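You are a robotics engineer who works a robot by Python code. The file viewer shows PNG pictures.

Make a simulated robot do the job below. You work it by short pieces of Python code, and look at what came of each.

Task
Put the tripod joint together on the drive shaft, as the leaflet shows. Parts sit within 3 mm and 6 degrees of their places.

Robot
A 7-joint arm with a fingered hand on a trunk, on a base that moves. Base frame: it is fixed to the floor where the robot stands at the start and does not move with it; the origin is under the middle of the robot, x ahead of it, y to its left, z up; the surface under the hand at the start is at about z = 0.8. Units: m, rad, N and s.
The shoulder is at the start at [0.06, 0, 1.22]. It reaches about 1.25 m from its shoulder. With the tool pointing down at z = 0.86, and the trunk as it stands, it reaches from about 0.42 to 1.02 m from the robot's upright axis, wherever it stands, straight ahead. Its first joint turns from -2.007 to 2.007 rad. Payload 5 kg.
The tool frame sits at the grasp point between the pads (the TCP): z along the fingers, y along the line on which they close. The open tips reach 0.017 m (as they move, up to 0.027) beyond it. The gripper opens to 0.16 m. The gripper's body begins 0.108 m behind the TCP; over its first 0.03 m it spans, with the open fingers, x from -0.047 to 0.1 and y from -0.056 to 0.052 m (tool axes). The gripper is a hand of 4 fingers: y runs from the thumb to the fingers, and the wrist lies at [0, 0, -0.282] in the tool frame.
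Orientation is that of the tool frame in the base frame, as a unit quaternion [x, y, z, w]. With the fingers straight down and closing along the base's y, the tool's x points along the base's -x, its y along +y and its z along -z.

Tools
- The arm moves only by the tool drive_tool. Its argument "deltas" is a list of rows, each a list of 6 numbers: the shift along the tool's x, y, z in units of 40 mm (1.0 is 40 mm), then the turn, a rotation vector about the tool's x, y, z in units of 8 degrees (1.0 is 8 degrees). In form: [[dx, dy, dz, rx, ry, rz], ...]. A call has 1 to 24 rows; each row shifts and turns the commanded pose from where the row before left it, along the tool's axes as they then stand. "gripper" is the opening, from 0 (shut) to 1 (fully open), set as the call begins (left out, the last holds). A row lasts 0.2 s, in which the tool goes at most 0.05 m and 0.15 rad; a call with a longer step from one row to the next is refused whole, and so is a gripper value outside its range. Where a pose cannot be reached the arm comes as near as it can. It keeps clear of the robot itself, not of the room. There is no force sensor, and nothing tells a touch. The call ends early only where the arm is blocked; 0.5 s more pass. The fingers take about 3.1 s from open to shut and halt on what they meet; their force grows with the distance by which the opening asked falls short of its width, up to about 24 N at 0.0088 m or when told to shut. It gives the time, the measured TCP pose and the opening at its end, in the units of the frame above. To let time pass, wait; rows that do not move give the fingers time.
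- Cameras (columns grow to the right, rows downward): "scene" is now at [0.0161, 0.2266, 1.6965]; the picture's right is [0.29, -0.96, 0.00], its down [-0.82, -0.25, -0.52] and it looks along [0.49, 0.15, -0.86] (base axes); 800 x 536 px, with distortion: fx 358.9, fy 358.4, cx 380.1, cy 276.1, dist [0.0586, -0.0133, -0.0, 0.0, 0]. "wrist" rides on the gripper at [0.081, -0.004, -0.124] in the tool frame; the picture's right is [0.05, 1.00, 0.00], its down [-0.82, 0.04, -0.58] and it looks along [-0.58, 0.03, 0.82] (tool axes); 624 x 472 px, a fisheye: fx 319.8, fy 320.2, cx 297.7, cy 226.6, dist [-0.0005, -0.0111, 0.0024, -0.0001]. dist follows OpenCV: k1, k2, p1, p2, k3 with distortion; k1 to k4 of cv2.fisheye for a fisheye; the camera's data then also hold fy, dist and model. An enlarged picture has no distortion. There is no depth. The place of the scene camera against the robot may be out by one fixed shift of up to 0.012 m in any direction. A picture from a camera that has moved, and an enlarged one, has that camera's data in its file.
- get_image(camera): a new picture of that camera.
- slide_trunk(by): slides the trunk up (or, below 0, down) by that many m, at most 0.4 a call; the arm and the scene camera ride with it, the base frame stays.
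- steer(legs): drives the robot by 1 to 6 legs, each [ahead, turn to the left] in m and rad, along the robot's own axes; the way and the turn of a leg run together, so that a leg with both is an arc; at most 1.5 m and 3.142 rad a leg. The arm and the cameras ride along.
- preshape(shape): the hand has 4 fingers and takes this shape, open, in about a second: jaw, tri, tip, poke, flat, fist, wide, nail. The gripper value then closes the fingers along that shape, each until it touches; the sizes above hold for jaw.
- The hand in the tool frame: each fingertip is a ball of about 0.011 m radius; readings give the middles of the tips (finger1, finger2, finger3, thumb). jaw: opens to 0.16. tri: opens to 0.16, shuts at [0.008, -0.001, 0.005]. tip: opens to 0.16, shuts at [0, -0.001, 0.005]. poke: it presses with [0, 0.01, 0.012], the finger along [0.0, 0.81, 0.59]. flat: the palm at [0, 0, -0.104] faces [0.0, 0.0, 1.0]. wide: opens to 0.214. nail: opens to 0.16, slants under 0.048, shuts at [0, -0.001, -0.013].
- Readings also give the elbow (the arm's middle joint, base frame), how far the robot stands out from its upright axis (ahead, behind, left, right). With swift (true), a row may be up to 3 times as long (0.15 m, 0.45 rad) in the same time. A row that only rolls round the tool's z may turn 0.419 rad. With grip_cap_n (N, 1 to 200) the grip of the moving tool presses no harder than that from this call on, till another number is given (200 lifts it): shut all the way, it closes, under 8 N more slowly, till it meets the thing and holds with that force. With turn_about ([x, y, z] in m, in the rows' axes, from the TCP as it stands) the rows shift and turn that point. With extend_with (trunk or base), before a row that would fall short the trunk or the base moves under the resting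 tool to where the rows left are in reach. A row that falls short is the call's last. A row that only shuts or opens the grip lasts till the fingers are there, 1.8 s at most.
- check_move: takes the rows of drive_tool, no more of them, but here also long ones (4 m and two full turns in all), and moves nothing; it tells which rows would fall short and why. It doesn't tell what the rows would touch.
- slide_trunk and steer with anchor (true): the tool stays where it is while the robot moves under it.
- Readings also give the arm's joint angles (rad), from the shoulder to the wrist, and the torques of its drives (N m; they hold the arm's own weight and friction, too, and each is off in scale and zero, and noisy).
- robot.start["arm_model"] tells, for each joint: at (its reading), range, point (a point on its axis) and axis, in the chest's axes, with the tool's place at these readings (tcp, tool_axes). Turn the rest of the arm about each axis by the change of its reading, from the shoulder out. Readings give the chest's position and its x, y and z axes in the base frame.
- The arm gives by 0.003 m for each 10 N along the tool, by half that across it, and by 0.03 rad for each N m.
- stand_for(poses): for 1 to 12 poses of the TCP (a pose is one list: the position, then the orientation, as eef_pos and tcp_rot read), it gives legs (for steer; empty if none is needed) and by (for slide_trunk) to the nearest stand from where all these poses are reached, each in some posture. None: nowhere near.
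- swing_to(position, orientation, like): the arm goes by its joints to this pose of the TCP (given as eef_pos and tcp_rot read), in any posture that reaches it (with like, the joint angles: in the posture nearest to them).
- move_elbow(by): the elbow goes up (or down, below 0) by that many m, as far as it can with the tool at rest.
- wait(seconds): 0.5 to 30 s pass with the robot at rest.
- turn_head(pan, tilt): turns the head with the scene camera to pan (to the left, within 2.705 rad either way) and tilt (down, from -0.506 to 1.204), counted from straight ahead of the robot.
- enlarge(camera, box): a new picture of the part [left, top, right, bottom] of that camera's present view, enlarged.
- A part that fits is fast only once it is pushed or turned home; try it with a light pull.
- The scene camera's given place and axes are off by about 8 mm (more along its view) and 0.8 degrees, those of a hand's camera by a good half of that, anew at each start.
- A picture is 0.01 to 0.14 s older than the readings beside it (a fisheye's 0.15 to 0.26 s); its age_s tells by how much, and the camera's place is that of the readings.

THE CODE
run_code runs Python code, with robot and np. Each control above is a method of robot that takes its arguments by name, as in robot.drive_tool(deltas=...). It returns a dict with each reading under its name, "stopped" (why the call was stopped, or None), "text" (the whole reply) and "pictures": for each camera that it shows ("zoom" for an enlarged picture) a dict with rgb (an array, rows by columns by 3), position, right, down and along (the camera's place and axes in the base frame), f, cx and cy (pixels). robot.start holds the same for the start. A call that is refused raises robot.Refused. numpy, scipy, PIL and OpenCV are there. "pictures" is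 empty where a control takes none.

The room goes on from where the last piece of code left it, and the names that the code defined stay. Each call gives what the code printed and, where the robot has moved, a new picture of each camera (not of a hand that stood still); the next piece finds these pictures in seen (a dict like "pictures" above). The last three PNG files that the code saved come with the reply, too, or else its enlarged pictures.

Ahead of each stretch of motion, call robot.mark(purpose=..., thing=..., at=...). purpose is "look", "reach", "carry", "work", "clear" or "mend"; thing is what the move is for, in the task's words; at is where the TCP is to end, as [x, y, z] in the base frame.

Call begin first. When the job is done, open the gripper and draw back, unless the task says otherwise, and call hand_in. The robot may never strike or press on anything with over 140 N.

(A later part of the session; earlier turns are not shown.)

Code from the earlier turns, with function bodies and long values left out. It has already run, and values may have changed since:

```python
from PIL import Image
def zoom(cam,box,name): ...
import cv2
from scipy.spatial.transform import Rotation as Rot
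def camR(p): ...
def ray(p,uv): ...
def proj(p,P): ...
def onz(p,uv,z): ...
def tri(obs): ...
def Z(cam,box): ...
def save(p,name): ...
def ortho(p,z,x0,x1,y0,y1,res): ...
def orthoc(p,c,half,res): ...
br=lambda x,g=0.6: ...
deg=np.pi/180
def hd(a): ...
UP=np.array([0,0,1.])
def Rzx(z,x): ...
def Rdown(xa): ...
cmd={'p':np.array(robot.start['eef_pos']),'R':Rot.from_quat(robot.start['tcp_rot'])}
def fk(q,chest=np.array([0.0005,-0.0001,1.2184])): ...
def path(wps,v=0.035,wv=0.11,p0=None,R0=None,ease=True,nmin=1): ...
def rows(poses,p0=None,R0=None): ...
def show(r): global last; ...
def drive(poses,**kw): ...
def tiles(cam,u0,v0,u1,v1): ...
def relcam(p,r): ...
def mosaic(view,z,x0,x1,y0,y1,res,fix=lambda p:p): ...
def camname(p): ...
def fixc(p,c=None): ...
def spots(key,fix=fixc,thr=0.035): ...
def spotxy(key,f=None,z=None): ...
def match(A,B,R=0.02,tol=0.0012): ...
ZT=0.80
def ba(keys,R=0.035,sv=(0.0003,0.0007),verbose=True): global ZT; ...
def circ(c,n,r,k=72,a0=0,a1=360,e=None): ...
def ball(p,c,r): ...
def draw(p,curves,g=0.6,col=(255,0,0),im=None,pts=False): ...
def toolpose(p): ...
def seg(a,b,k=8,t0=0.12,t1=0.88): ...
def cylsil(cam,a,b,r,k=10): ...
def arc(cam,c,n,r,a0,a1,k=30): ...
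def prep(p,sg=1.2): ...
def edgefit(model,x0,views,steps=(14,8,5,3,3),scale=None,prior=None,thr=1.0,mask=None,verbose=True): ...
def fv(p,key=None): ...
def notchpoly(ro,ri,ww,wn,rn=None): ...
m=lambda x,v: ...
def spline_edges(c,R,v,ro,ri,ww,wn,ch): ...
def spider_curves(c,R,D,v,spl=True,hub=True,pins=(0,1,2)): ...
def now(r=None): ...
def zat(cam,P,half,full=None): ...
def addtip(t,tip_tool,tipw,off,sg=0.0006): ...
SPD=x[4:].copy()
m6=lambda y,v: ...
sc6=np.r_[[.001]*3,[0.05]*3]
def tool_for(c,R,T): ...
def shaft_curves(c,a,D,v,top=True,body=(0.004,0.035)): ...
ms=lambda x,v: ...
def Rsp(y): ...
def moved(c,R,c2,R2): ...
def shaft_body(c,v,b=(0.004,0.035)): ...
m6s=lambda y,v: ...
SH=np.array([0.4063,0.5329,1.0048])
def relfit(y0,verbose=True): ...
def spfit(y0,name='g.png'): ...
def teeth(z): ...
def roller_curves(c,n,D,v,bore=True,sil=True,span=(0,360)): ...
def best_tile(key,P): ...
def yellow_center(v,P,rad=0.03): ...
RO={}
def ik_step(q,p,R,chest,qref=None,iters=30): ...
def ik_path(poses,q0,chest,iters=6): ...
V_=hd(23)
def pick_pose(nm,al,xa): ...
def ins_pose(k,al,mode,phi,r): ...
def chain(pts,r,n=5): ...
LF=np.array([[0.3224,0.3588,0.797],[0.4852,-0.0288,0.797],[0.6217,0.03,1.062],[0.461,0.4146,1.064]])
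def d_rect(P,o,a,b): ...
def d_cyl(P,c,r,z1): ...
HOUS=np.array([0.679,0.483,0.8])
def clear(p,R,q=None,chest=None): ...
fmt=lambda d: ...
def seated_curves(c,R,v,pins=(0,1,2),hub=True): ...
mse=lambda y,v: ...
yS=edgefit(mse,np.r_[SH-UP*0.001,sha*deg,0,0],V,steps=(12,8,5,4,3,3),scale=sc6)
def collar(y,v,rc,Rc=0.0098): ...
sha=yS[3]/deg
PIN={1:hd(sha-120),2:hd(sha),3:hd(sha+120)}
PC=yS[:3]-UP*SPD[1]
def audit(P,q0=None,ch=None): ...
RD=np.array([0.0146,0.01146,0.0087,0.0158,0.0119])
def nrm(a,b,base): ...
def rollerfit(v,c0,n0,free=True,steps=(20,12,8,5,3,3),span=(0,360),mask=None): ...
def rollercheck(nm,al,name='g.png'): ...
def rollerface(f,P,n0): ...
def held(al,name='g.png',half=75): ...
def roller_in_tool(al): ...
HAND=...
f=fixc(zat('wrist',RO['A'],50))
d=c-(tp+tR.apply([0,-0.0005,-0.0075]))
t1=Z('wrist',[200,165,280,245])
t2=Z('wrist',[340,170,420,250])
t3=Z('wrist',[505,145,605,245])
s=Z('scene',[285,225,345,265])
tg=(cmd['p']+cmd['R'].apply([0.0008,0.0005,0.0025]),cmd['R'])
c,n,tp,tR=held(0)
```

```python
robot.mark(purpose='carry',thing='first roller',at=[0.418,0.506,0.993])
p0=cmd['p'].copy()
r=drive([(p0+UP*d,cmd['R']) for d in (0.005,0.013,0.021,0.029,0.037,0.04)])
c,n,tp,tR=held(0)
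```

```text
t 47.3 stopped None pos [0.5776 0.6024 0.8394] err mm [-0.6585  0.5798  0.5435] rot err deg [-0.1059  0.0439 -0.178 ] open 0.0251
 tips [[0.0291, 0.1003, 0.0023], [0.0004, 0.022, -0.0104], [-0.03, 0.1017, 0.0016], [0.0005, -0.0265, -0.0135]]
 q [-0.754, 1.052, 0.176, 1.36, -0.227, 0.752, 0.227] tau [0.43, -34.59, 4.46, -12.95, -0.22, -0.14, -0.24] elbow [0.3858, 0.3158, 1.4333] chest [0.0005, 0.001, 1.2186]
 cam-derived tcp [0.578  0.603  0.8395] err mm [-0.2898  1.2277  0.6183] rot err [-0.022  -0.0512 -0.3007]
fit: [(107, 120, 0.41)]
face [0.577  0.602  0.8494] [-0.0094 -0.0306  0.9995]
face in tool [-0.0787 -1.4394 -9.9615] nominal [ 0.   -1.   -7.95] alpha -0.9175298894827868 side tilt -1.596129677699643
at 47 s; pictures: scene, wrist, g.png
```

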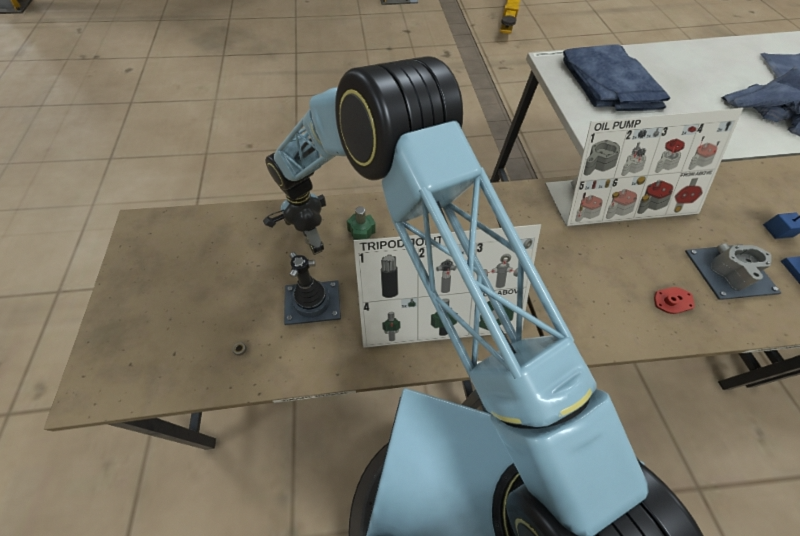

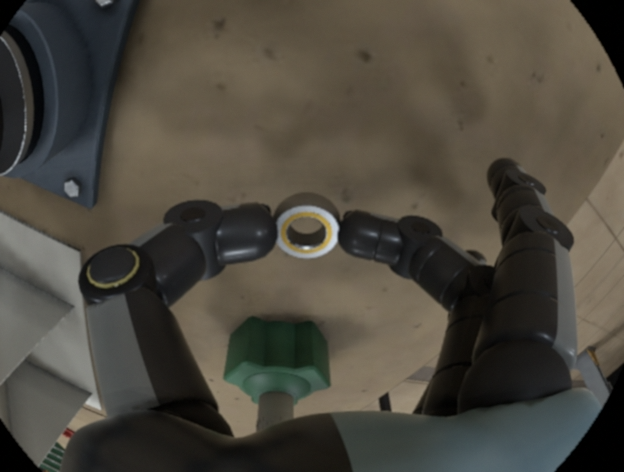

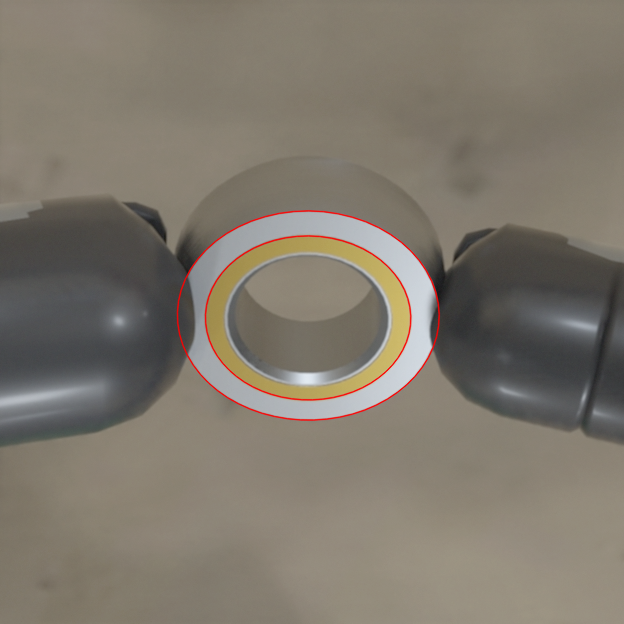

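```python
HAND=np.vstack([HAND,np.array(chain([(0.03,0.09,-0.04),(0.03,0.1,0.002)],0.014)+chain([(-0.03,0.09,-0.04),(-0.03,0.1,0.002)],0.014)+chain([(0,-0.05,-0.02),(0,-0.026,-0.013)],0.014)+chain([(0,0.05,-0.02),(0,0.022,-0.011)],0.012)+[np.array([0,0,-0.004,0.016])])])
def Rlean(xa,lean,pitch):
    """hand spun to xa, then leaned so that its wrist lies toward azimuth 'lean'"""
    return Rot.from_rotvec(np.cross(UP,hd(lean))*pitch*deg)*Rdown(xa)
FT=tR.inv().apply(c-tp);NT=tR.inv().apply(n)
a3=sha+120
R3=Rlean(a3,a3-180,90);print(R3.as_matrix())
def tcp_for_face(k,rface,R,FT): return PC+PIN[k]*rface-R.apply(FT)
pre=tcp_for_face(3,0.042,R3,FT);print(pre)
wps=[(np.array([0.575,0.61,0.93]),Rlean(150,113,5)),(np.array([0.55,0.60,1.04]),Rlean(195,113,28)),(np.array([0.49,0.55,1.10]),Rlean(245,113,58)),(pre+np.array([0.01,0.01,0.075]),Rlean(283,113,83)),(pre+UP*0.035,R3)]
P=path(wps,v=0.03,wv=0.125)
Q=audit(P);print(Q[::4].round(2))
def chk(P,k=2):
    idx=list(range(k-1,len(P),k))
    if idx[-1]!=len(P)-1: idx.append(len(P)-1)
    return robot.check_move(deltas=rows([P[i] for i in idx]))['text'].split('\n')[0]
print(chk(P+[(pre,R3),(pre-PIN[3]*0.022,R3)]))
```

```text
[[ 0.     -0.918   0.3967]
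 [ 0.     -0.3967 -0.918 ]
 [ 1.      0.      0.    ]]
[0.4258 0.485  0.9932]
rows 28 min clear leaf 67 strut 270 table 38 shaft 0 hous 89 ik err 0.0 q end [-1.34  1.18 -0.16  1.34 -0.76  1.96 -2.11] max|q| [1.34 1.18 0.2  1.36 0.78 1.96 2.11]
[[-0.76  1.03  0.18  1.36 -0.23  0.77  0.2 ]
 [-0.8   0.93  0.2   1.31 -0.34  1.02 -0.07]
 [-0.88  0.92  0.2   1.22 -0.48  1.28 -0.41]
 [-0.97  0.94  0.18  1.16 -0.61  1.52 -0.78]
 [-1.06  0.94  0.13  1.18 -0.7   1.71 -1.16]
 [-1.16  0.98  0.05  1.25 -0.76  1.85 -1.53]
 [-1.27  1.06 -0.06  1.34 -0.78  1.93 -1.89]]
every row is in reach
at 47 s; pictures: scene, wrist
```

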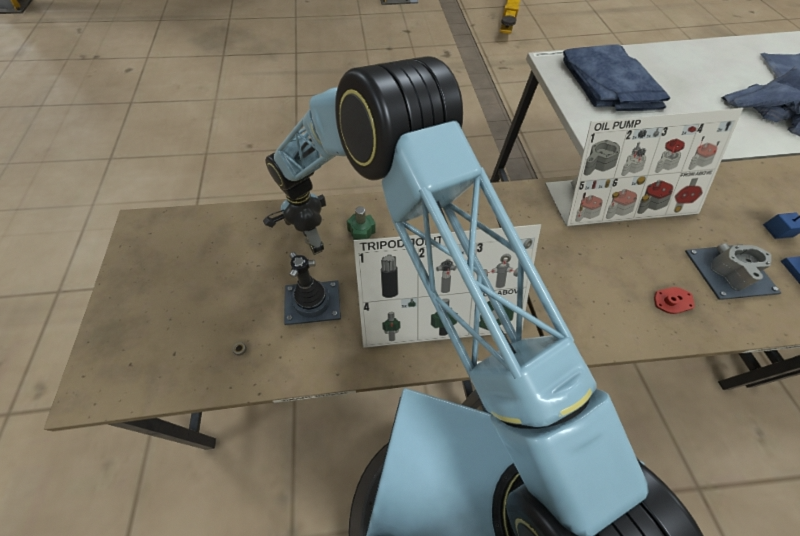

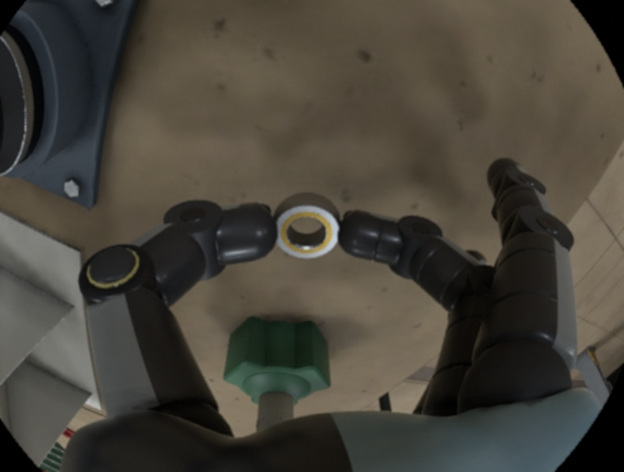

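```python
def clear(p,R,q=None,chest=None):
    P=p+R.apply(HAND[:,:3]);r=HAND[:,3]
    if q is not None:
        pts=fk(q,chest)[2];A=np.array(chain([pts[5],pts[3],pts[1]],0.065,10));P=np.vstack([P,A[:,:3]]);r=np.r_[r,A[:,3]]
    mid=(LF[2]+LF[3])/2
    def dseg(a,b):
        t=np.clip((P-a)@(b-a)/((b-a)@(b-a)),0,1);return np.linalg.norm(P-a-t[:,None]*(b-a),axis=1)
    sp=min([(dseg(PC+PIN[k]*0.02,PC+PIN[k]*0.027)-r-(0.016 if k in MOUNTED else 0.0095)).min() for k in PIN])
    return dict(leaf=(d_rect(P,LF[0],LF[1]-LF[0],LF[3]-LF[0])-r).min(),strut=(d_rect(P,np.r_[mid[:2],0.797],-V_*0.15,UP*0.2)-r).min(),table=(P[:,2]-r-ZT).min(),
      shaft=min((d_cyl(P,SH,0.0195,1.006)-r).min(),(d_cyl(P,SH,0.06,0.87)-r).min(),(d_cyl(P,SH,0.03,0.93)-r).min()),pins=sp,hous=(d_cyl(P,HOUS,0.05,0.92)-r).min())
MOUNTED=[]
wps=[(np.array([0.585,0.612,0.95]),Rlean(148,113,3)),(np.array([0.575,0.605,1.07]),Rlean(190,113,24)),(np.array([0.50,0.55,1.125]),Rlean(245,113,56)),(pre+np.array([0.008,0.008,0.08]),Rlean(284,113,84)),(pre+UP*0.03,R3)]
P=path(wps,v=0.035,wv=0.135)
Q=audit(P);print([int(1e3*min(clear(p,R)['shaft'],clear(p,R)['pins'])) for p,R in P])
print(fmt(clear(pre,R3)),'|',fmt(clear(pre-PIN[3]*0.017,R3)))
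print(chk(P+[(pre,R3),(pre-PIN[3]*0.022,R3)]))
```

```text
rows 27 min clear leaf 68 strut 270 table 40 shaft 17 pins 11 hous 79 ik err 0.0 q end [-1.34  1.19 -0.16  1.33 -0.76  1.95 -2.1 ] max|q| [1.34 1.19 0.22 1.36 0.78 1.96 2.1 ]
[52, 72, 90, 94, 109, 122, 134, 147, 151, 153, 137, 119, 99, 80, 64, 55, 52, 41, 30, 21, 21, 24, 34, 40, 34, 21, 11]
leaf 71 strut 270 table 124 shaft 12 pins -4 hous 164 | leaf 87 strut 287 table 124 shaft -5 pins -21 hous 174
every row is in reach
at 47 s; pictures: scene, wrist
```

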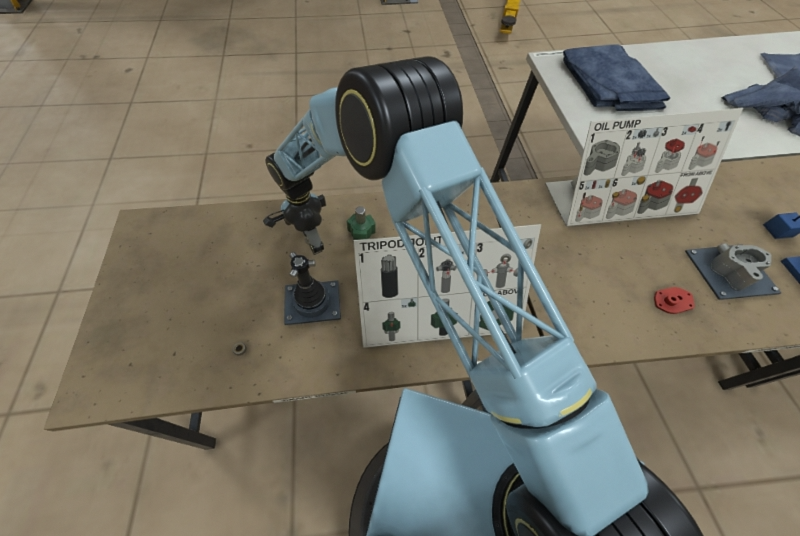

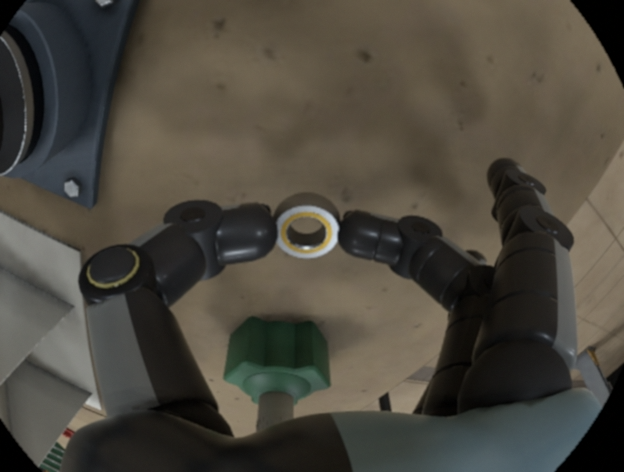

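```python
wps=[(np.array([0.585,0.612,0.95]),Rlean(150,113,4)),(np.array([0.575,0.605,1.07]),Rlean(190,113,24)),(np.array([0.505,0.55,1.135]),Rlean(245,113,56)),(pre+np.array([0.004,0.004,0.07]),Rlean(288,113,87))]
P=path(wps,v=0.04,wv=0.14)
Q=audit(P);rw=np.array(rows(P));print(np.linalg.norm(rw[:,:3],axis=1).max()*0.04,np.linalg.norm(rw[:,3:],axis=1).max()*8*deg)
r=drive(P)
c,n,tp,tR=held(0)
```

```text
rows 25 min clear leaf 69 strut 276 table 42 shaft 28 pins 30 hous 81 ik err 0.0 q end [-1.32  1.11 -0.14  1.35 -0.76  1.96 -2.04] max|q| [1.32 1.11 0.22 1.36 0.77 1.97 2.04]
0.03900278476842173 0.1365259370435626
Traceback (most recent call last):
  File "code62", line 5, in <module>
    r=drive(P)
  File "code7", line 58, in drive
    rw=rows(poses);assert len(rw)<=24,len(rw)
                          ^^^^^^^^^^^
AssertionError: 25
at 47 s; pictures: none, as the robot has not moved
```

```python
P=path(wps,v=0.042,wv=0.146)
Q=audit(P);rw=np.array(rows(P));print(np.linalg.norm(rw[:,:3],axis=1).max()*0.04,np.linalg.norm(rw[:,3:],axis=1).max()*8*deg)
r=drive(P)
c,n,tp,tR=held(0)
```

```text
rows 24 min clear leaf 69 strut 276 table 43 shaft 28 pins 31 hous 81 ik err 0.0 q end [-1.32  1.11 -0.13  1.35 -0.77  1.96 -2.04] max|q| [1.32 1.11 0.22 1.36 0.78 1.97 2.04]
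0.04098103943521408 0.14248058616661924
t 52.5 stopped None pos [0.43   0.4896 1.0625] err mm [ 0.1515  0.5684 -0.683 ] rot err deg [-0.254  -0.1105  0.0986] open 0.0243
 tips [[0.0291, 0.1003, 0.0023], [-0.0001, 0.022, -0.012], [-0.03, 0.1017, 0.0016], [0.0005, -0.0265, -0.0135]]
 q [-1.424, 1.136, -0.314, 1.342, -0.674, 1.894, -2.126] tau [1.0, -32.74, -2.58, -11.16, -2.13, 1.38, -0.04] elbow [0.1416, 0.4635, 1.3926] chest [0.0001, 0.0008, 1.2203]
 cam-derived tcp [0.4305 0.4897 1.0631] err mm [ 0.6316  0.6316 -0.0358] rot err [-0.3728 -0.1734 -0.1124]
fit: [(111, 120, 0.47)]
face [0.4283 0.4985 1.0632] [-0.3759  0.9246  0.0612]
face in tool [-0.4252 -1.3589 -8.984 ] nominal [ 0.   -1.   -7.95] alpha 0.8483739534041269 side tilt -0.8410106931452036
at 53 s; pictures: scene, wrist, g.png
```

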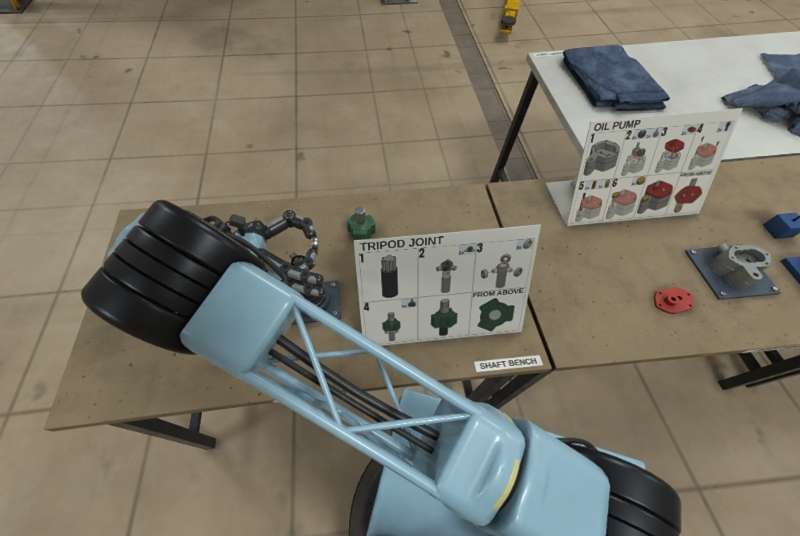

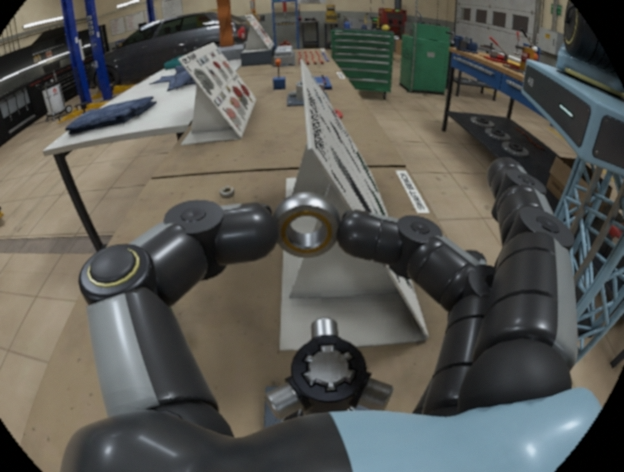

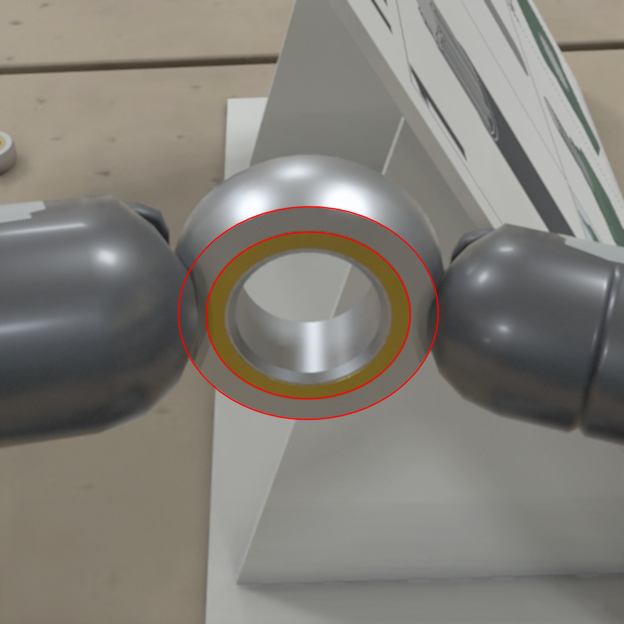

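```python
def spider_seen(pins=(0,1,2),half=75,name=None,at=None,extra=None):
    wz=zat('wrist',PC if at is None else at,half);f=fixc(wz)
    mm=lambda y,v:spider_curves(y[:3],Rsp(y),SPD,v,spl=False,pins=pins)+spline_top(y,v)
    y=edgefit(mm,yS,[f],steps=(16,12,8,5,4,3,3),scale=sc6,prior=lambda x:(x-yS)/np.r_[[.003]*3,[0.002]*3])
    print('spider shift mm',(y[:3]-yS[:3])*1e3,'deg',(y[3:]-yS[3:])/deg)
    im=draw(f,mm(y,f))
    if name: Image.fromarray(im).save(name)
    return y,f,im
def spline_top(y,v):
    # outer edge of the hub's top face, near side
    return [arc(v['position'],y[:3],Rsp(y).apply(UP),SPD[0]-0.0008,-75,75,30)]
ysp,f,im=spider_seen(name='f.png')
def aim(k,mode,rface,c,n,ysp,gain=1.0):
    Rs_=Rsp(ysp);e=Rs_.apply(hd({2:0,3:120,1:240}[k]));pc=ysp[:3]-Rs_.apply(UP)*SPD[1]
    nw=e*(1 if mode==1 else -1)
    ax=np.cross(n,nw);dR=Rot.from_rotvec(ax/np.linalg.norm(ax)*np.arcsin(np.linalg.norm(ax))*gain)
    rel=c-pc;side=np.cross(UP,e)
    print('roller face: along %.2f side %.2f up %.2f mm; tilt'%(rel@e*1e3,rel@side*1e3,rel[2]*1e3),'side %.2f up %.2f deg'%(np.arcsin(n@side)/deg,np.arcsin(n[2])/deg))
    return pc+e*rface+dR.apply(cmd['p']-c),dR*cmd['R']
tg=aim(3,2,0.040,c,n,ysp)
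# keep the closing line level
Rl=tg[1];yv=Rl.apply([0,1,0]);roll=Rot.from_rotvec(PIN[3]*np.arcsin(yv[2])*(1 if (Rot.from_rotvec(PIN[3]*0.01).apply(yv))[2]<yv[2] else -1))
pf=PC+PIN[3]*0.04;tg=(pf+roll.apply(tg[0]-pf),roll*Rl);print(tg[0],tg[1].as_matrix())
```

```text
fit: [(62, 170, 0.57)]
spider shift mm [-0.3835 -2.6439 -5.0374] deg [0.0335 0.0335 0.0017]
roller face: along 38.39 side 7.46 up 75.18 mm; tilt side 1.28 up 3.51 deg
[0.4235 0.4844 0.989 ] [[-0.0037 -0.9112  0.4119]
 [ 0.0081 -0.412  -0.9112]
 [ 1.     -0.      0.0089]]
at 53 s; pictures: f.png
```

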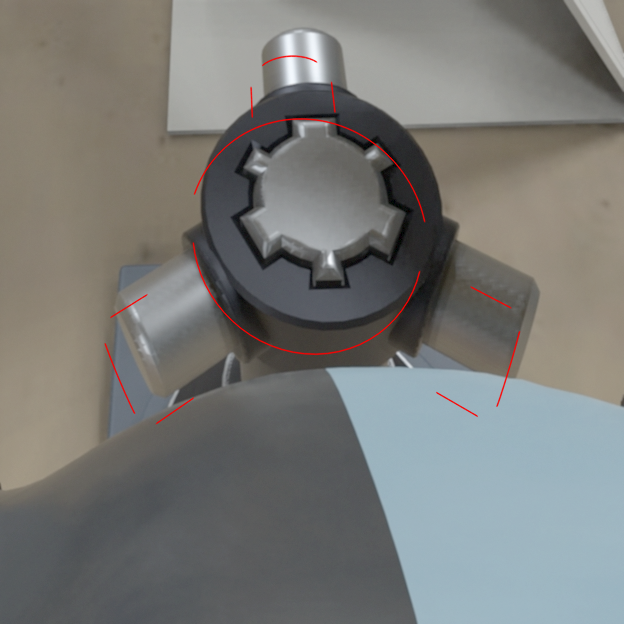

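```python
def level(tg,k,rface):
    Rl=tg[1];yv=Rl.apply([0,1,0]);sg=1 if (Rot.from_rotvec(PIN[k]*0.01).apply(yv))[2]<yv[2] else -1
    roll=Rot.from_rotvec(PIN[k]*np.arcsin(yv[2])*sg);pf=PC+PIN[k]*rface
    return (pf+roll.apply(tg[0]-pf),roll*Rl)
tg=level(aim(3,2,0.0405,c,n,yS,gain=0.85),3,0.0405);print(tg[0])
P=path([(tg[0]+UP*0.03+PIN[3]*0.003,tg[1]),tg],v=0.02,wv=0.06);audit(P)
r=drive(P+[tg]*3)
c,n,tp,tR=held(0)
ysp,f,im=spider_seen(name='f.png',at=PC+PIN[3]*0.015,half=95)
_=aim(3,2,0.0405,c,n,ysp)
```

```text
roller face: along 40.69 side 6.09 up 70.14 mm; tilt side 1.25 up 3.51 deg
[0.4245 0.4867 0.9938]
rows 6 min clear leaf 66 strut 268 table 124 shaft 10 pins -7 hous 166 ik err 0.0 q end [-1.44  1.26 -0.33  1.3  -0.65  1.87 -2.17] max|q| [1.44 1.26 0.33 1.35 0.67 1.88 2.18]
t 54.4 stopped None pos [0.4232 0.4877 0.9938] err mm [-1.2606  0.9763  0.0009] rot err deg [ 0.015   0.0071 -0.0505] open 0.0243
 tips [[0.0291, 0.1003, 0.0023], [-0.0001, 0.022, -0.012], [-0.03, 0.1017, 0.0016], [0.0005, -0.0265, -0.0135]]
 q [-1.412, 1.248, -0.271, 1.306, -0.684, 1.887, -2.143] tau [-0.05, -32.41, -2.61, -9.78, -1.75, 1.35, -0.15] elbow [0.1508, 0.4793, 1.341] chest [0.0002, 0.0007, 1.2203]
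 cam-derived tcp [0.4232 0.4869 0.9935] err mm [-1.2267  0.2006 -0.2927] rot err [ 0.1792 -0.1571  0.0662]
Traceback (most recent call last):
  File "code65", line 9, in <module>
    c,n,tp,tR=held(0)
              ~~~~^^^
  File "code51", line 15, in held
    c,n,cv_=rollerfit(f,rollerface(f,P,tR.apply(nT)),tR.apply(nT),steps=(10,8,5,3,3));print('face',c,n)
                        ~~~~~~~~~~^^^^^^^^^^^^^^^^^^
  File "code51", line 10, in rollerface
    pts=cv2.convexHull(np.c_[xx[mk],yy[mk]].astype(np.float32));(u,v),(a,b),_=cv2.fitEllipse(pts)
                                                                              ~~~~~~~~~~~~~~^^^^^
cv2.error: OpenCV(4.12.0) /io/opencv/modules/imgproc/src/shapedescr.cpp:356: error: (-215:Assertion failed) n >= 0 && (depth == CV_32F || depth == CV_32S) in function 'fitEllipseNoDirect'
at 54 s; pictures: scene, wrist, 404_zoom.png
```

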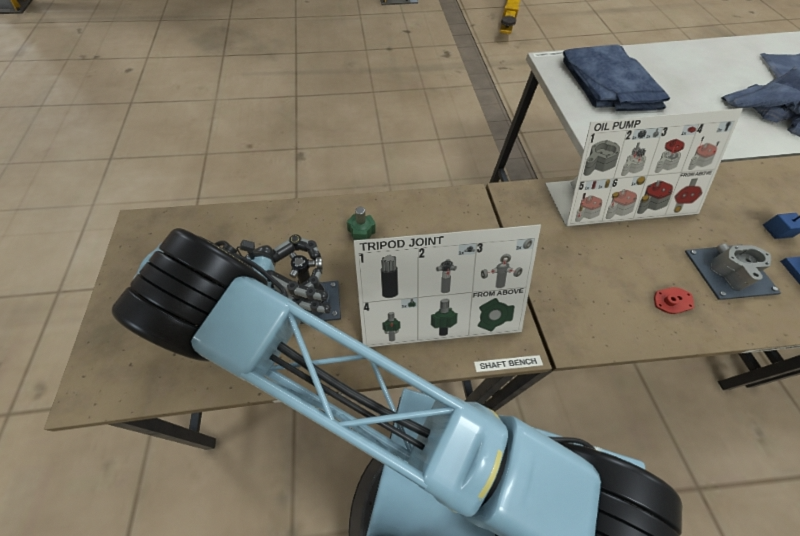

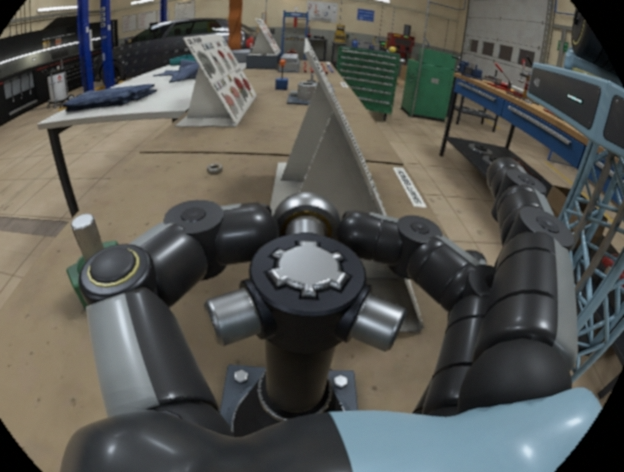

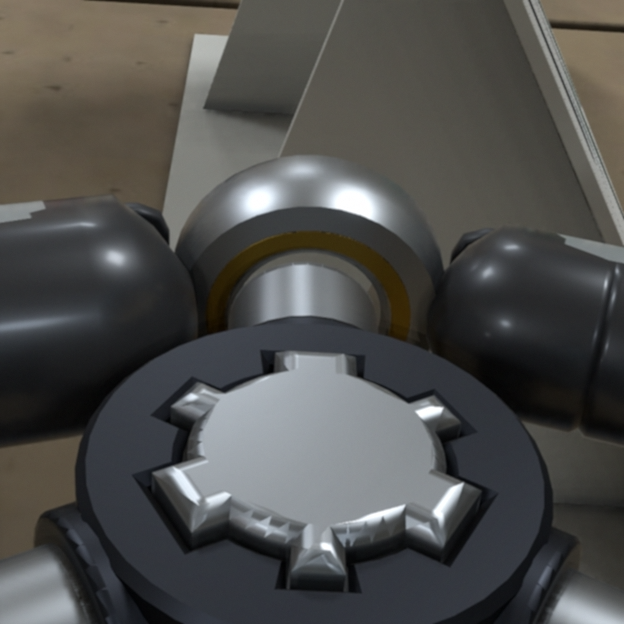

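```python
FT=np.array([-0.00043,-0.00136,-0.00898]);NT=np.array([np.sin(0.85*deg),np.sin(-0.84*deg),-1]);NT/=np.linalg.norm(NT)
def roller_sil(c,n,v,a0=-60,a1=60,k=24):
    """outline of the ball-shaped tread; angle 0 = toward world up"""
    m_=c-n*RD[4]/2;d=m_-v['position'];L=np.linalg.norm(d);r=RD[3]
    return circ(m_-d/L*r*r/L,d,r*np.sqrt(1-(r/L)**2),k,a0,a1,e=UP)
def half_curves(c,n,v,sp=62):
    return [circ(c,n,RD[1],30,-sp-10,sp+10,e=UP),circ(c,n,RD[0],30,-sp,sp,e=UP),roller_sil(c,n,v,-55,55)]
def rel_now(k,mode,FT,NT,pins=(0,1,2),half=95,sp=62):
    Wn,tp,tR=now();c0=tp+tR.apply(FT);n0=tR.apply(NT)
    wz=fixc(zat('wrist',c0,52,Wn))
    mr=lambda x,v:half_curves(x[:3],nrm(x[3],x[4],n0),v,sp)
    x=edgefit(mr,np.r_[c0,0,0],[wz],steps=(8,5,3,3),scale=np.r_[[.001]*3,.05,.05],prior=lambda x:np.r_[(x[:3]-c0)/0.001,x[3:]/0.01])
    c=x[:3];n=nrm(x[3],x[4],n0);print('face in tool',tR.inv().apply(c-tp)*1e3,tR.inv().apply(n))
    ysp,f,im=spider_seen(pins=pins,half=half)
    Image.fromarray(np.hstack([draw(wz,mr(x,wz)),im])).save('f.png')
    aim(k,mode,0.04,c,n,ysp)
    return c,n,ysp,tp,tR
c,n,ysp,tp,tR=rel_now(3,2,FT,NT,pins=(0,2),half=112)
sv=fixc(Z('scene',[275,243,335,283]))
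mm=lambda y,v:spider_curves(y[:3],Rsp(y),SPD,v,spl=False,pins=(1,))+spline_top(y,v)
y_s=edgefit(mm,yS,[sv],steps=(10,6,4,3,3),scale=sc6,prior=lambda x:(x-yS)/np.r_[[.001]*3,[0.001]*3]);print((y_s-yS)[:3]*1e3)
cs=c-ysp[:3]+y_s[:3]
Image.fromarray(draw(sv,mm(y_s,sv)+[circ(cs,n,RD[0]),circ(cs-n*RD[4],n,RD[0])])).save('g.png')
```

```text
cam-derived tcp [0.4232 0.4869 0.9935] err mm [-1.2267  0.2006 -0.2927] rot err [ 0.1792 -0.1571  0.0662]
fit: [(70, 84, 0.59)]
face in tool [-0.783  -1.2842 -8.3697] [ 0.0144 -0.0207 -0.9997]
fit: [(64, 140, 0.77)]
spider shift mm [ 0.5636 -4.2896 -1.9862] deg [-0.0542  0.053  -0.0079]
roller face: along 36.63 side -0.73 up 1.62 mm; tilt side 0.37 up 0.91 deg
fit: [(97, 110, 0.42)]
[0.1294 0.0901 0.3201]
at 54 s; pictures: f.png, g.png
```

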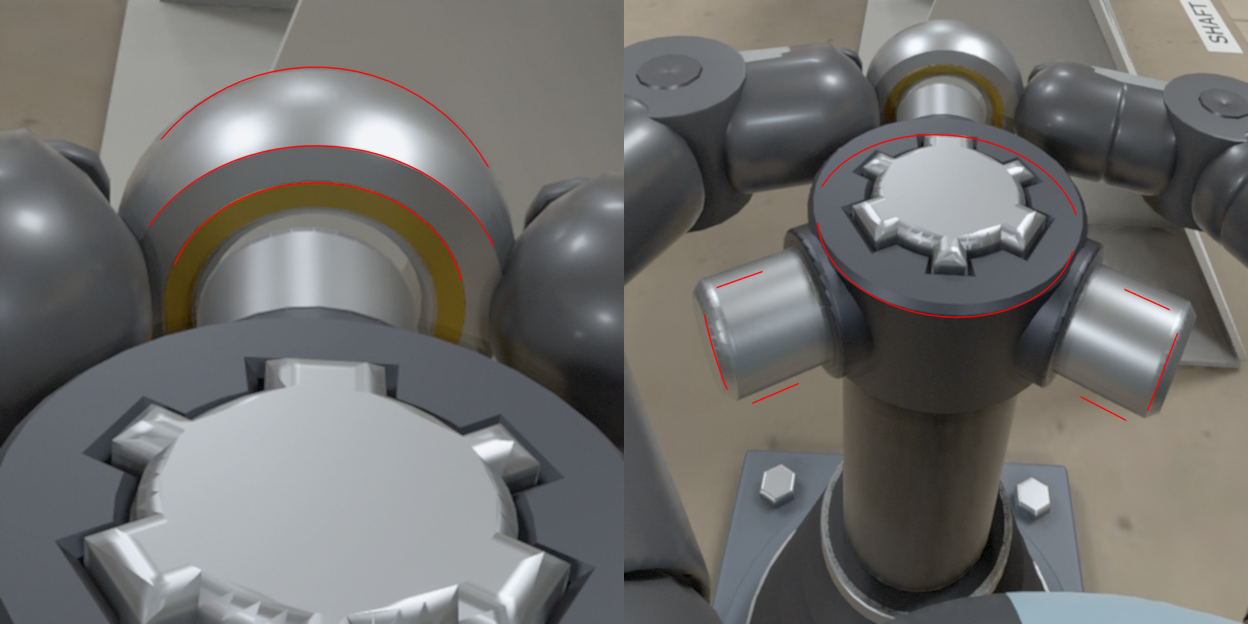

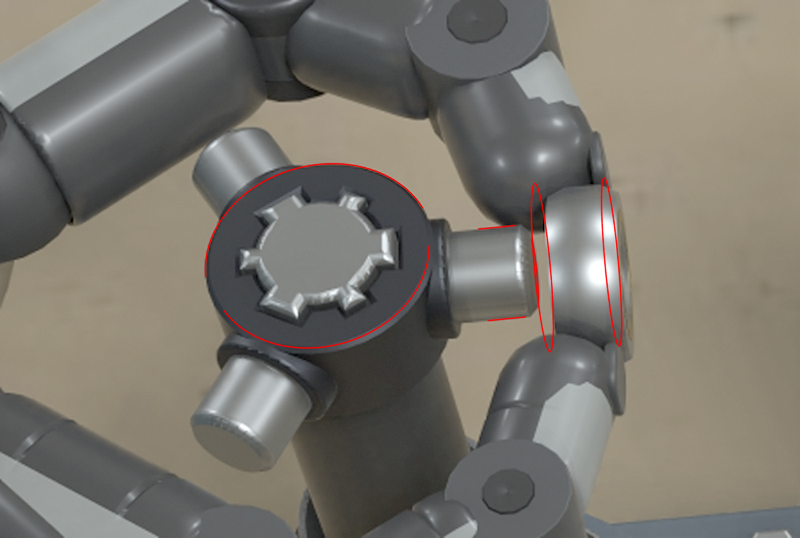

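```python
def coarse(curves,v,rng=0.004,drng=0.004,step=0.0004):
    g=prep(v,1.8);gx=cv2.Sobel(g,cv2.CV_32F,1,0);gy=cv2.Sobel(g,cv2.CV_32F,0,1)
    X=np.vstack(curves);uv=[proj(v,c) for c in curves];t=np.vstack([np.gradient(u,axis=0) for u in uv]);t/=np.linalg.norm(t,axis=1,keepdims=True)+1e-9;nn=np.c_[-t[:,1],t[:,0]]
    d=X.mean(0)-v['position'];d/=np.linalg.norm(d);e1=np.cross(d,v['down']);e1/=np.linalg.norm(e1);e2=np.cross(d,e1)
    a=np.arange(-rng,rng+1e-9,step);dd=np.arange(-drng,drng+1e-9,0.001)
    O=np.array([i*e1+j*e2+k*d for i in a for j in a for k in dd])
    UV=proj(v,(X[None]+O[:,None]).reshape(-1,3)).reshape(len(O),len(X),2).astype(np.float32)
    GX=cv2.remap(gx,UV[...,0],UV[...,1],cv2.INTER_LINEAR);GY=cv2.remap(gy,UV[...,0],UV[...,1],cv2.INTER_LINEAR)
    s=np.sqrt(np.minimum(np.linalg.norm(GX*nn[None,:,0,None]+GY*nn[None,:,1,None],axis=2),60)).mean(1)
    return O[np.argmax(s)]
def seated_model(y,v,pins):
    c=y[:3];R=Rsp(y);n=R.apply(UP);cam=v['position']
    out=spider_curves(c,R,SPD,v,spl=False,pins=pins)
    out.append(arc(cam,c-n*0.0008,n,SPD[0],-70,70,24))
    return out
def spider_fit(f,pins,rng=0.004,drng=0.004):
    mm=lambda y,v:seated_model(y,v,pins)
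    y0=yS.copy();y0[:3]+=coarse(mm(yS,f),f,rng,drng)
    y=edgefit(mm,y0,[f],steps=(5,4,3,3),scale=sc6,prior=lambda x:(x-yS)/np.r_[[max(drng,0.0005)]*3,[0.002]*3])
    print('spider shift mm',(y[:3]-yS[:3])*1e3,'deg',(y[3:]-yS[3:])/deg)
    return y,draw(f,mm(y,f))
def spider_seen(pins=(0,1,2),half=75,name=None,at=None):
    f=fixc(zat('wrist',PC if at is None else at,half));y,im=spider_fit(f,pins);return y,f,im
c,n,ysp,tp,tR=rel_now(3,2,FT,NT,pins=(0,2),half=112)
def side_view(c,n,ysp,pins,k,rng=0.002):
    sv=fixc(Z('scene',[272,238,338,283]))
    y_s,im=spider_fit(sv,pins,0.001,0)
    cs=c-ysp[:3]+y_s[:3]
    d=sv['position']-cs;co=cs if n@d>0 else cs-n*RD[4];no=n if n@d>0 else -n
    cur=lambda o:[arc(sv['position'],cs+o,n,RD[0],-65,65,20),arc(sv['position'],cs+o-n*RD[4],n,RD[0],-65,65,20)]
    Image.fromarray(draw(sv,[circ(cs,n,RD[0]),circ(cs-n*RD[4],n,RD[0]),ball(sv,cs-n*RD[4]/2,RD[3])],im=im,col=(0,255,0))).save('g.png')
    return sv,cs
sv,cs=side_view(c,n,ysp,(0,1),3)
```

```text
cam-derived tcp [0.4232 0.4869 0.9935] err mm [-1.2267  0.2006 -0.2927] rot err [ 0.1792 -0.1571  0.0662]
fit: [(69, 84, 0.49)]
face in tool [-0.7478 -1.2805 -8.3806] [ 0.0105 -0.0192 -0.9998]
fit: [(105, 134, 0.38)]
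spider shift mm [-0.4273 -1.5964  3.5288] deg [0.0414 0.1484 0.0117]
roller face: along 39.50 side -0.96 up -3.86 mm; tilt side 0.38 up 0.69 deg
fit: [(121, 134, 0.25)]
spider shift mm [0.0156 0.073  0.4488] deg [-0.0526 -0.0544  0.0364]
at 54 s; pictures: f.png, g.png
```

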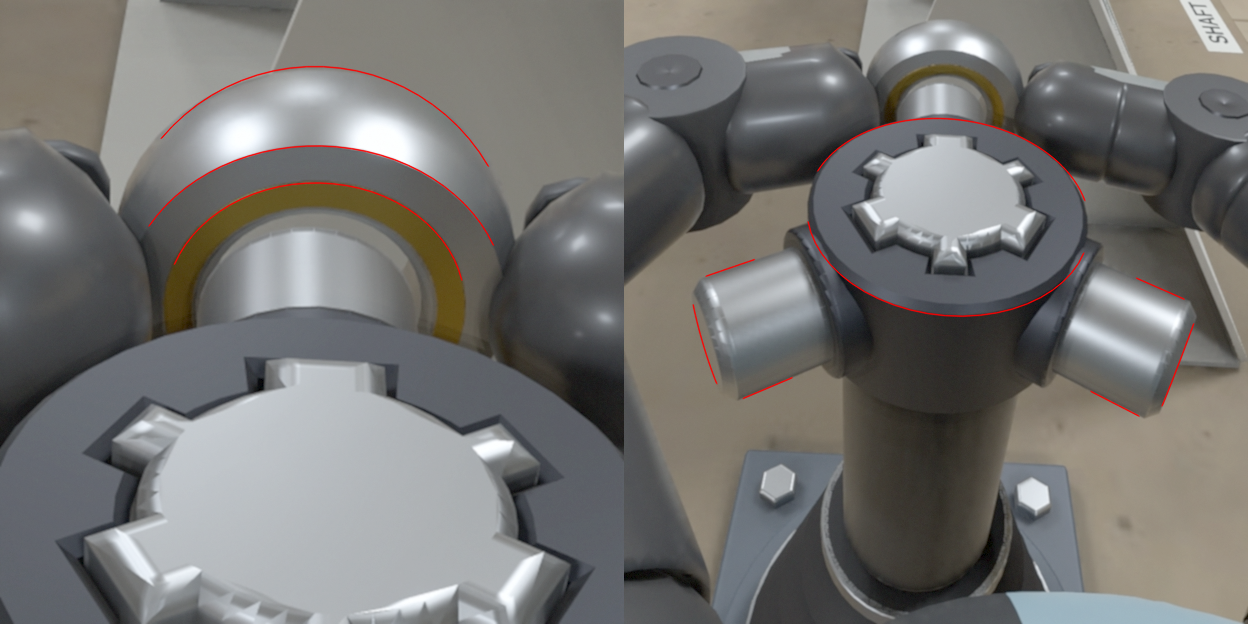

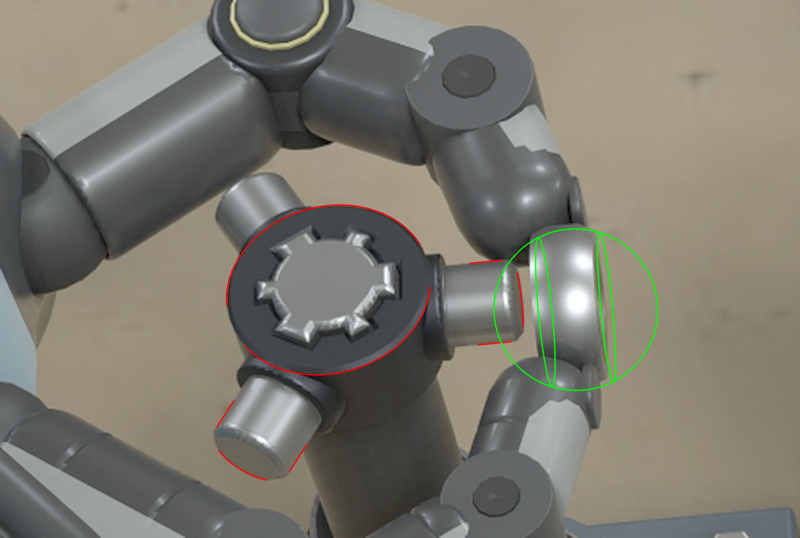

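```python
def roller_side(c,n,v,sp=55):
    cam=v['position'];m_=c-n*RD[4]/2;d=m_-cam;L=np.linalg.norm(d);r=RD[3];out=[]
    for cc,nn in((c,n),(c-n*RD[4],-n)):
        facing=nn@(cam-cc)/L
        out.append(arc(cam,cc,nn,RD[0],-sp,sp,20))
        if facing>0.25: out.append(arc(cam,cc,nn,RD[1],-180,180,30))
    e=np.cross(d,n)
    for a in(0,180): out.append(circ(m_-d/L*r*r/L,d,r*np.sqrt(1-(r/L)**2),6,a-12,a+12,e=e))
    return out
def joint(k,mode,c,n,ysp,wp,sp_,half=112,sp=62,use_scene=True,wcur=None):
    Wn=robot.get_image(camera='wrist')['pictures']['wrist']
    wr=fixc(zat('wrist',c,52,Wn));ws=fixc(zat('wrist',ysp[:3]-UP*0.01,half,Wn));sv=fixc(Z('scene',[268,238,338,285]))
    wr['tag']='wr';ws['tag']='ws';sv['tag']='s'
    w0=ysp[:3]-yS[:3];n0=n;s0=np.array([0,0.0001,0.0004])
    def mj(x,v):
        cc=x[:3];nn=nrm(x[3],x[4],n0);y=yS.copy()
        if v['tag']=='wr': return (wcur or half_curves)(cc+x[5:8],nn,v,sp)
        if v['tag']=='ws': y[:3]+=x[5:8];return seated_model(y,v,wp)
        y[:3]+=x[8:11];return seated_model(y,v,sp_)+roller_side(cc+x[8:11],nn,v)
    x0=np.r_[c-w0,0,0,w0,s0]
    V=[wr,ws]+([sv] if use_scene else [])
    x=edgefit(mj,x0,V,steps=(10,8,6,4,3,3),scale=np.r_[[.001]*3,.05,.05,[.001]*6],prior=lambda x:np.r_[(x[:3]+x[5:8]-c)/0.002,x[3:5]/0.005,(x[5:8]-w0)/0.003,(x[8:11]-s0)/0.0003])
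    print('wrist shift',x[5:8]*1e3,'scene shift',x[8:11]*1e3)
    Image.fromarray(np.hstack([draw(wr,mj(x,wr)),draw(ws,mj(x,ws))])).save('f.png');Image.fromarray(draw(sv,mj(x,sv))).save('g.png')
    cc=x[:3];nn=nrm(x[3],x[4],n0);e=PIN[k];side=np.cross(UP,e);rel=cc-PC
    print('JOINT roller face: along %.2f side %.2f up %.2f mm; tilt'%(rel@e*1e3,rel@side*1e3,rel[2]*1e3),'side %.2f up %.2f deg'%(np.arcsin(nn@side)/deg,np.arcsin(nn[2])/deg))
    return rel@e,rel@side,rel[2],nn
al_,sd_,up_,nn=joint(3,2,c,n,ysp,(0,2),(0,1))
```

```text
fit: [(66, 84, 0.56), (99, 134, 0.32), (156, 186, 0.3)]
wrist shift [-0.445  -1.7197  3.4192] scene shift [0.0092 0.0508 0.4753]
JOINT roller face: along 38.61 side -0.80 up -3.29 mm; tilt side 0.50 up 0.69 deg
at 54 s; pictures: f.png, g.png
```

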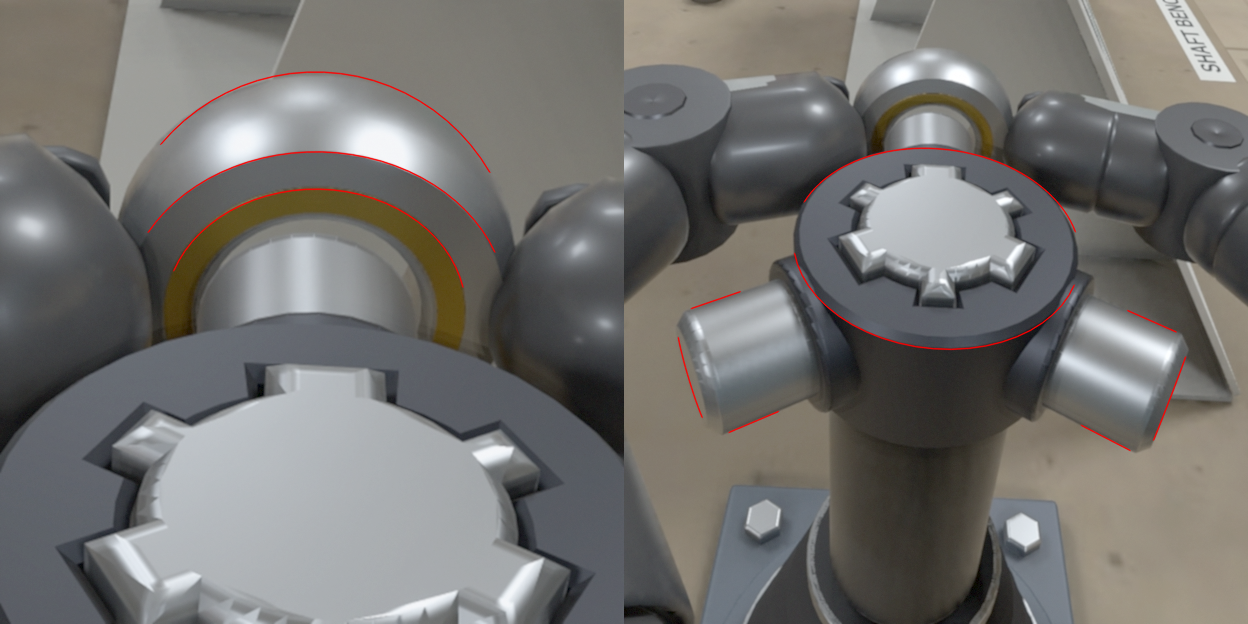

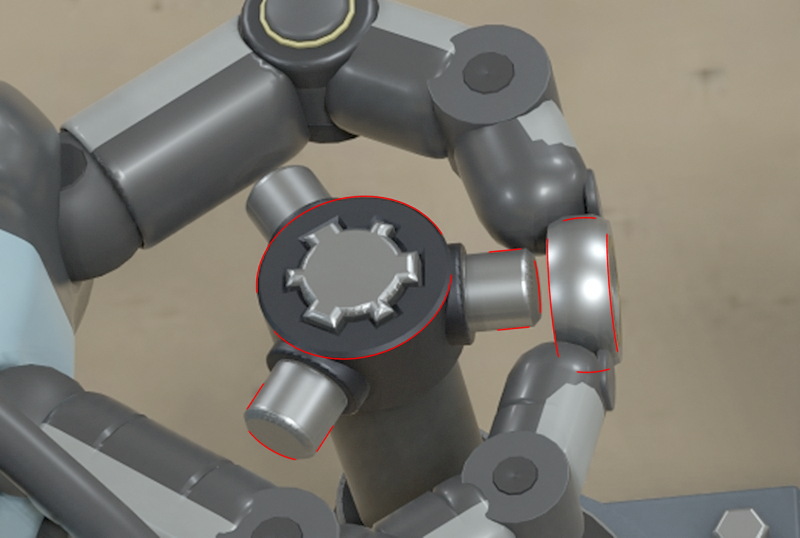

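```python
def nudge(k,da,ds,du,n_rows=1,hold=3,**kw):
    d=PIN[k]*da+np.cross(UP,PIN[k])*ds+UP*du;p0=cmd['p'].copy()
    return drive([(p0+d*(i+1)/n_rows,cmd['R']) for i in range(n_rows)]+[(p0+d,cmd['R'])]*hold,**kw)
nudge(3,-0.002,-sd_,-up_)
FT=tR.inv().apply(c-tp);NT=tR.inv().apply(n)
c,n,ysp,tp,tR=rel_now(3,2,FT,NT,pins=(0,2),half=112)
al_,sd_,up_,nn=joint(3,2,c,n,ysp,(0,2),(0,1))
```

```text
t 55.3 stopped None pos [0.424  0.4888 0.9972] err mm [-0.4009 -0.0767  0.1148] rot err deg [ 0.083  -0.037   0.2417] open 0.0243
 tips [[0.0291, 0.1003, 0.0023], [-0.0001, 0.022, -0.012], [-0.03, 0.1017, 0.0016], [0.0005, -0.0265, -0.0135]]
 q [-1.412, 1.244, -0.271, 1.3, -0.686, 1.894, -2.147] tau [0.56, -32.96, -2.99, -8.66, -1.8, 1.57, -0.09] elbow [0.1483, 0.4796, 1.3408] chest [0.0001, 0.0006, 1.2203]
 cam-derived tcp [0.4234 0.489  0.9984] err mm [-1.01    0.1547  1.2864] rot err [ 0.1688 -0.0893  0.0928]
fit: [(64, 84, 0.51)]
face in tool [-1.0675 -1.2093 -7.8436] [ 0.0111 -0.0263 -0.9996]
fit: [(107, 134, 0.3)]
spider shift mm [ 0.3091 -2.5159  4.3672] deg [0.0739 0.1102 0.029 ]
roller face: along 37.02 side -0.37 up -0.15 mm; tilt side 0.80 up 0.74 deg
fit: [(66, 84, 0.46), (113, 134, 0.4), (154, 186, 0.26)]
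wrist shift [ 0.288  -2.565   4.3106] scene shift [0.0223 0.1166 0.4109]
JOINT roller face: along 36.16 side -0.17 up 0.36 mm; tilt side 0.59 up 0.89 deg
at 55 s; pictures: scene, wrist, f.png, g.png
```

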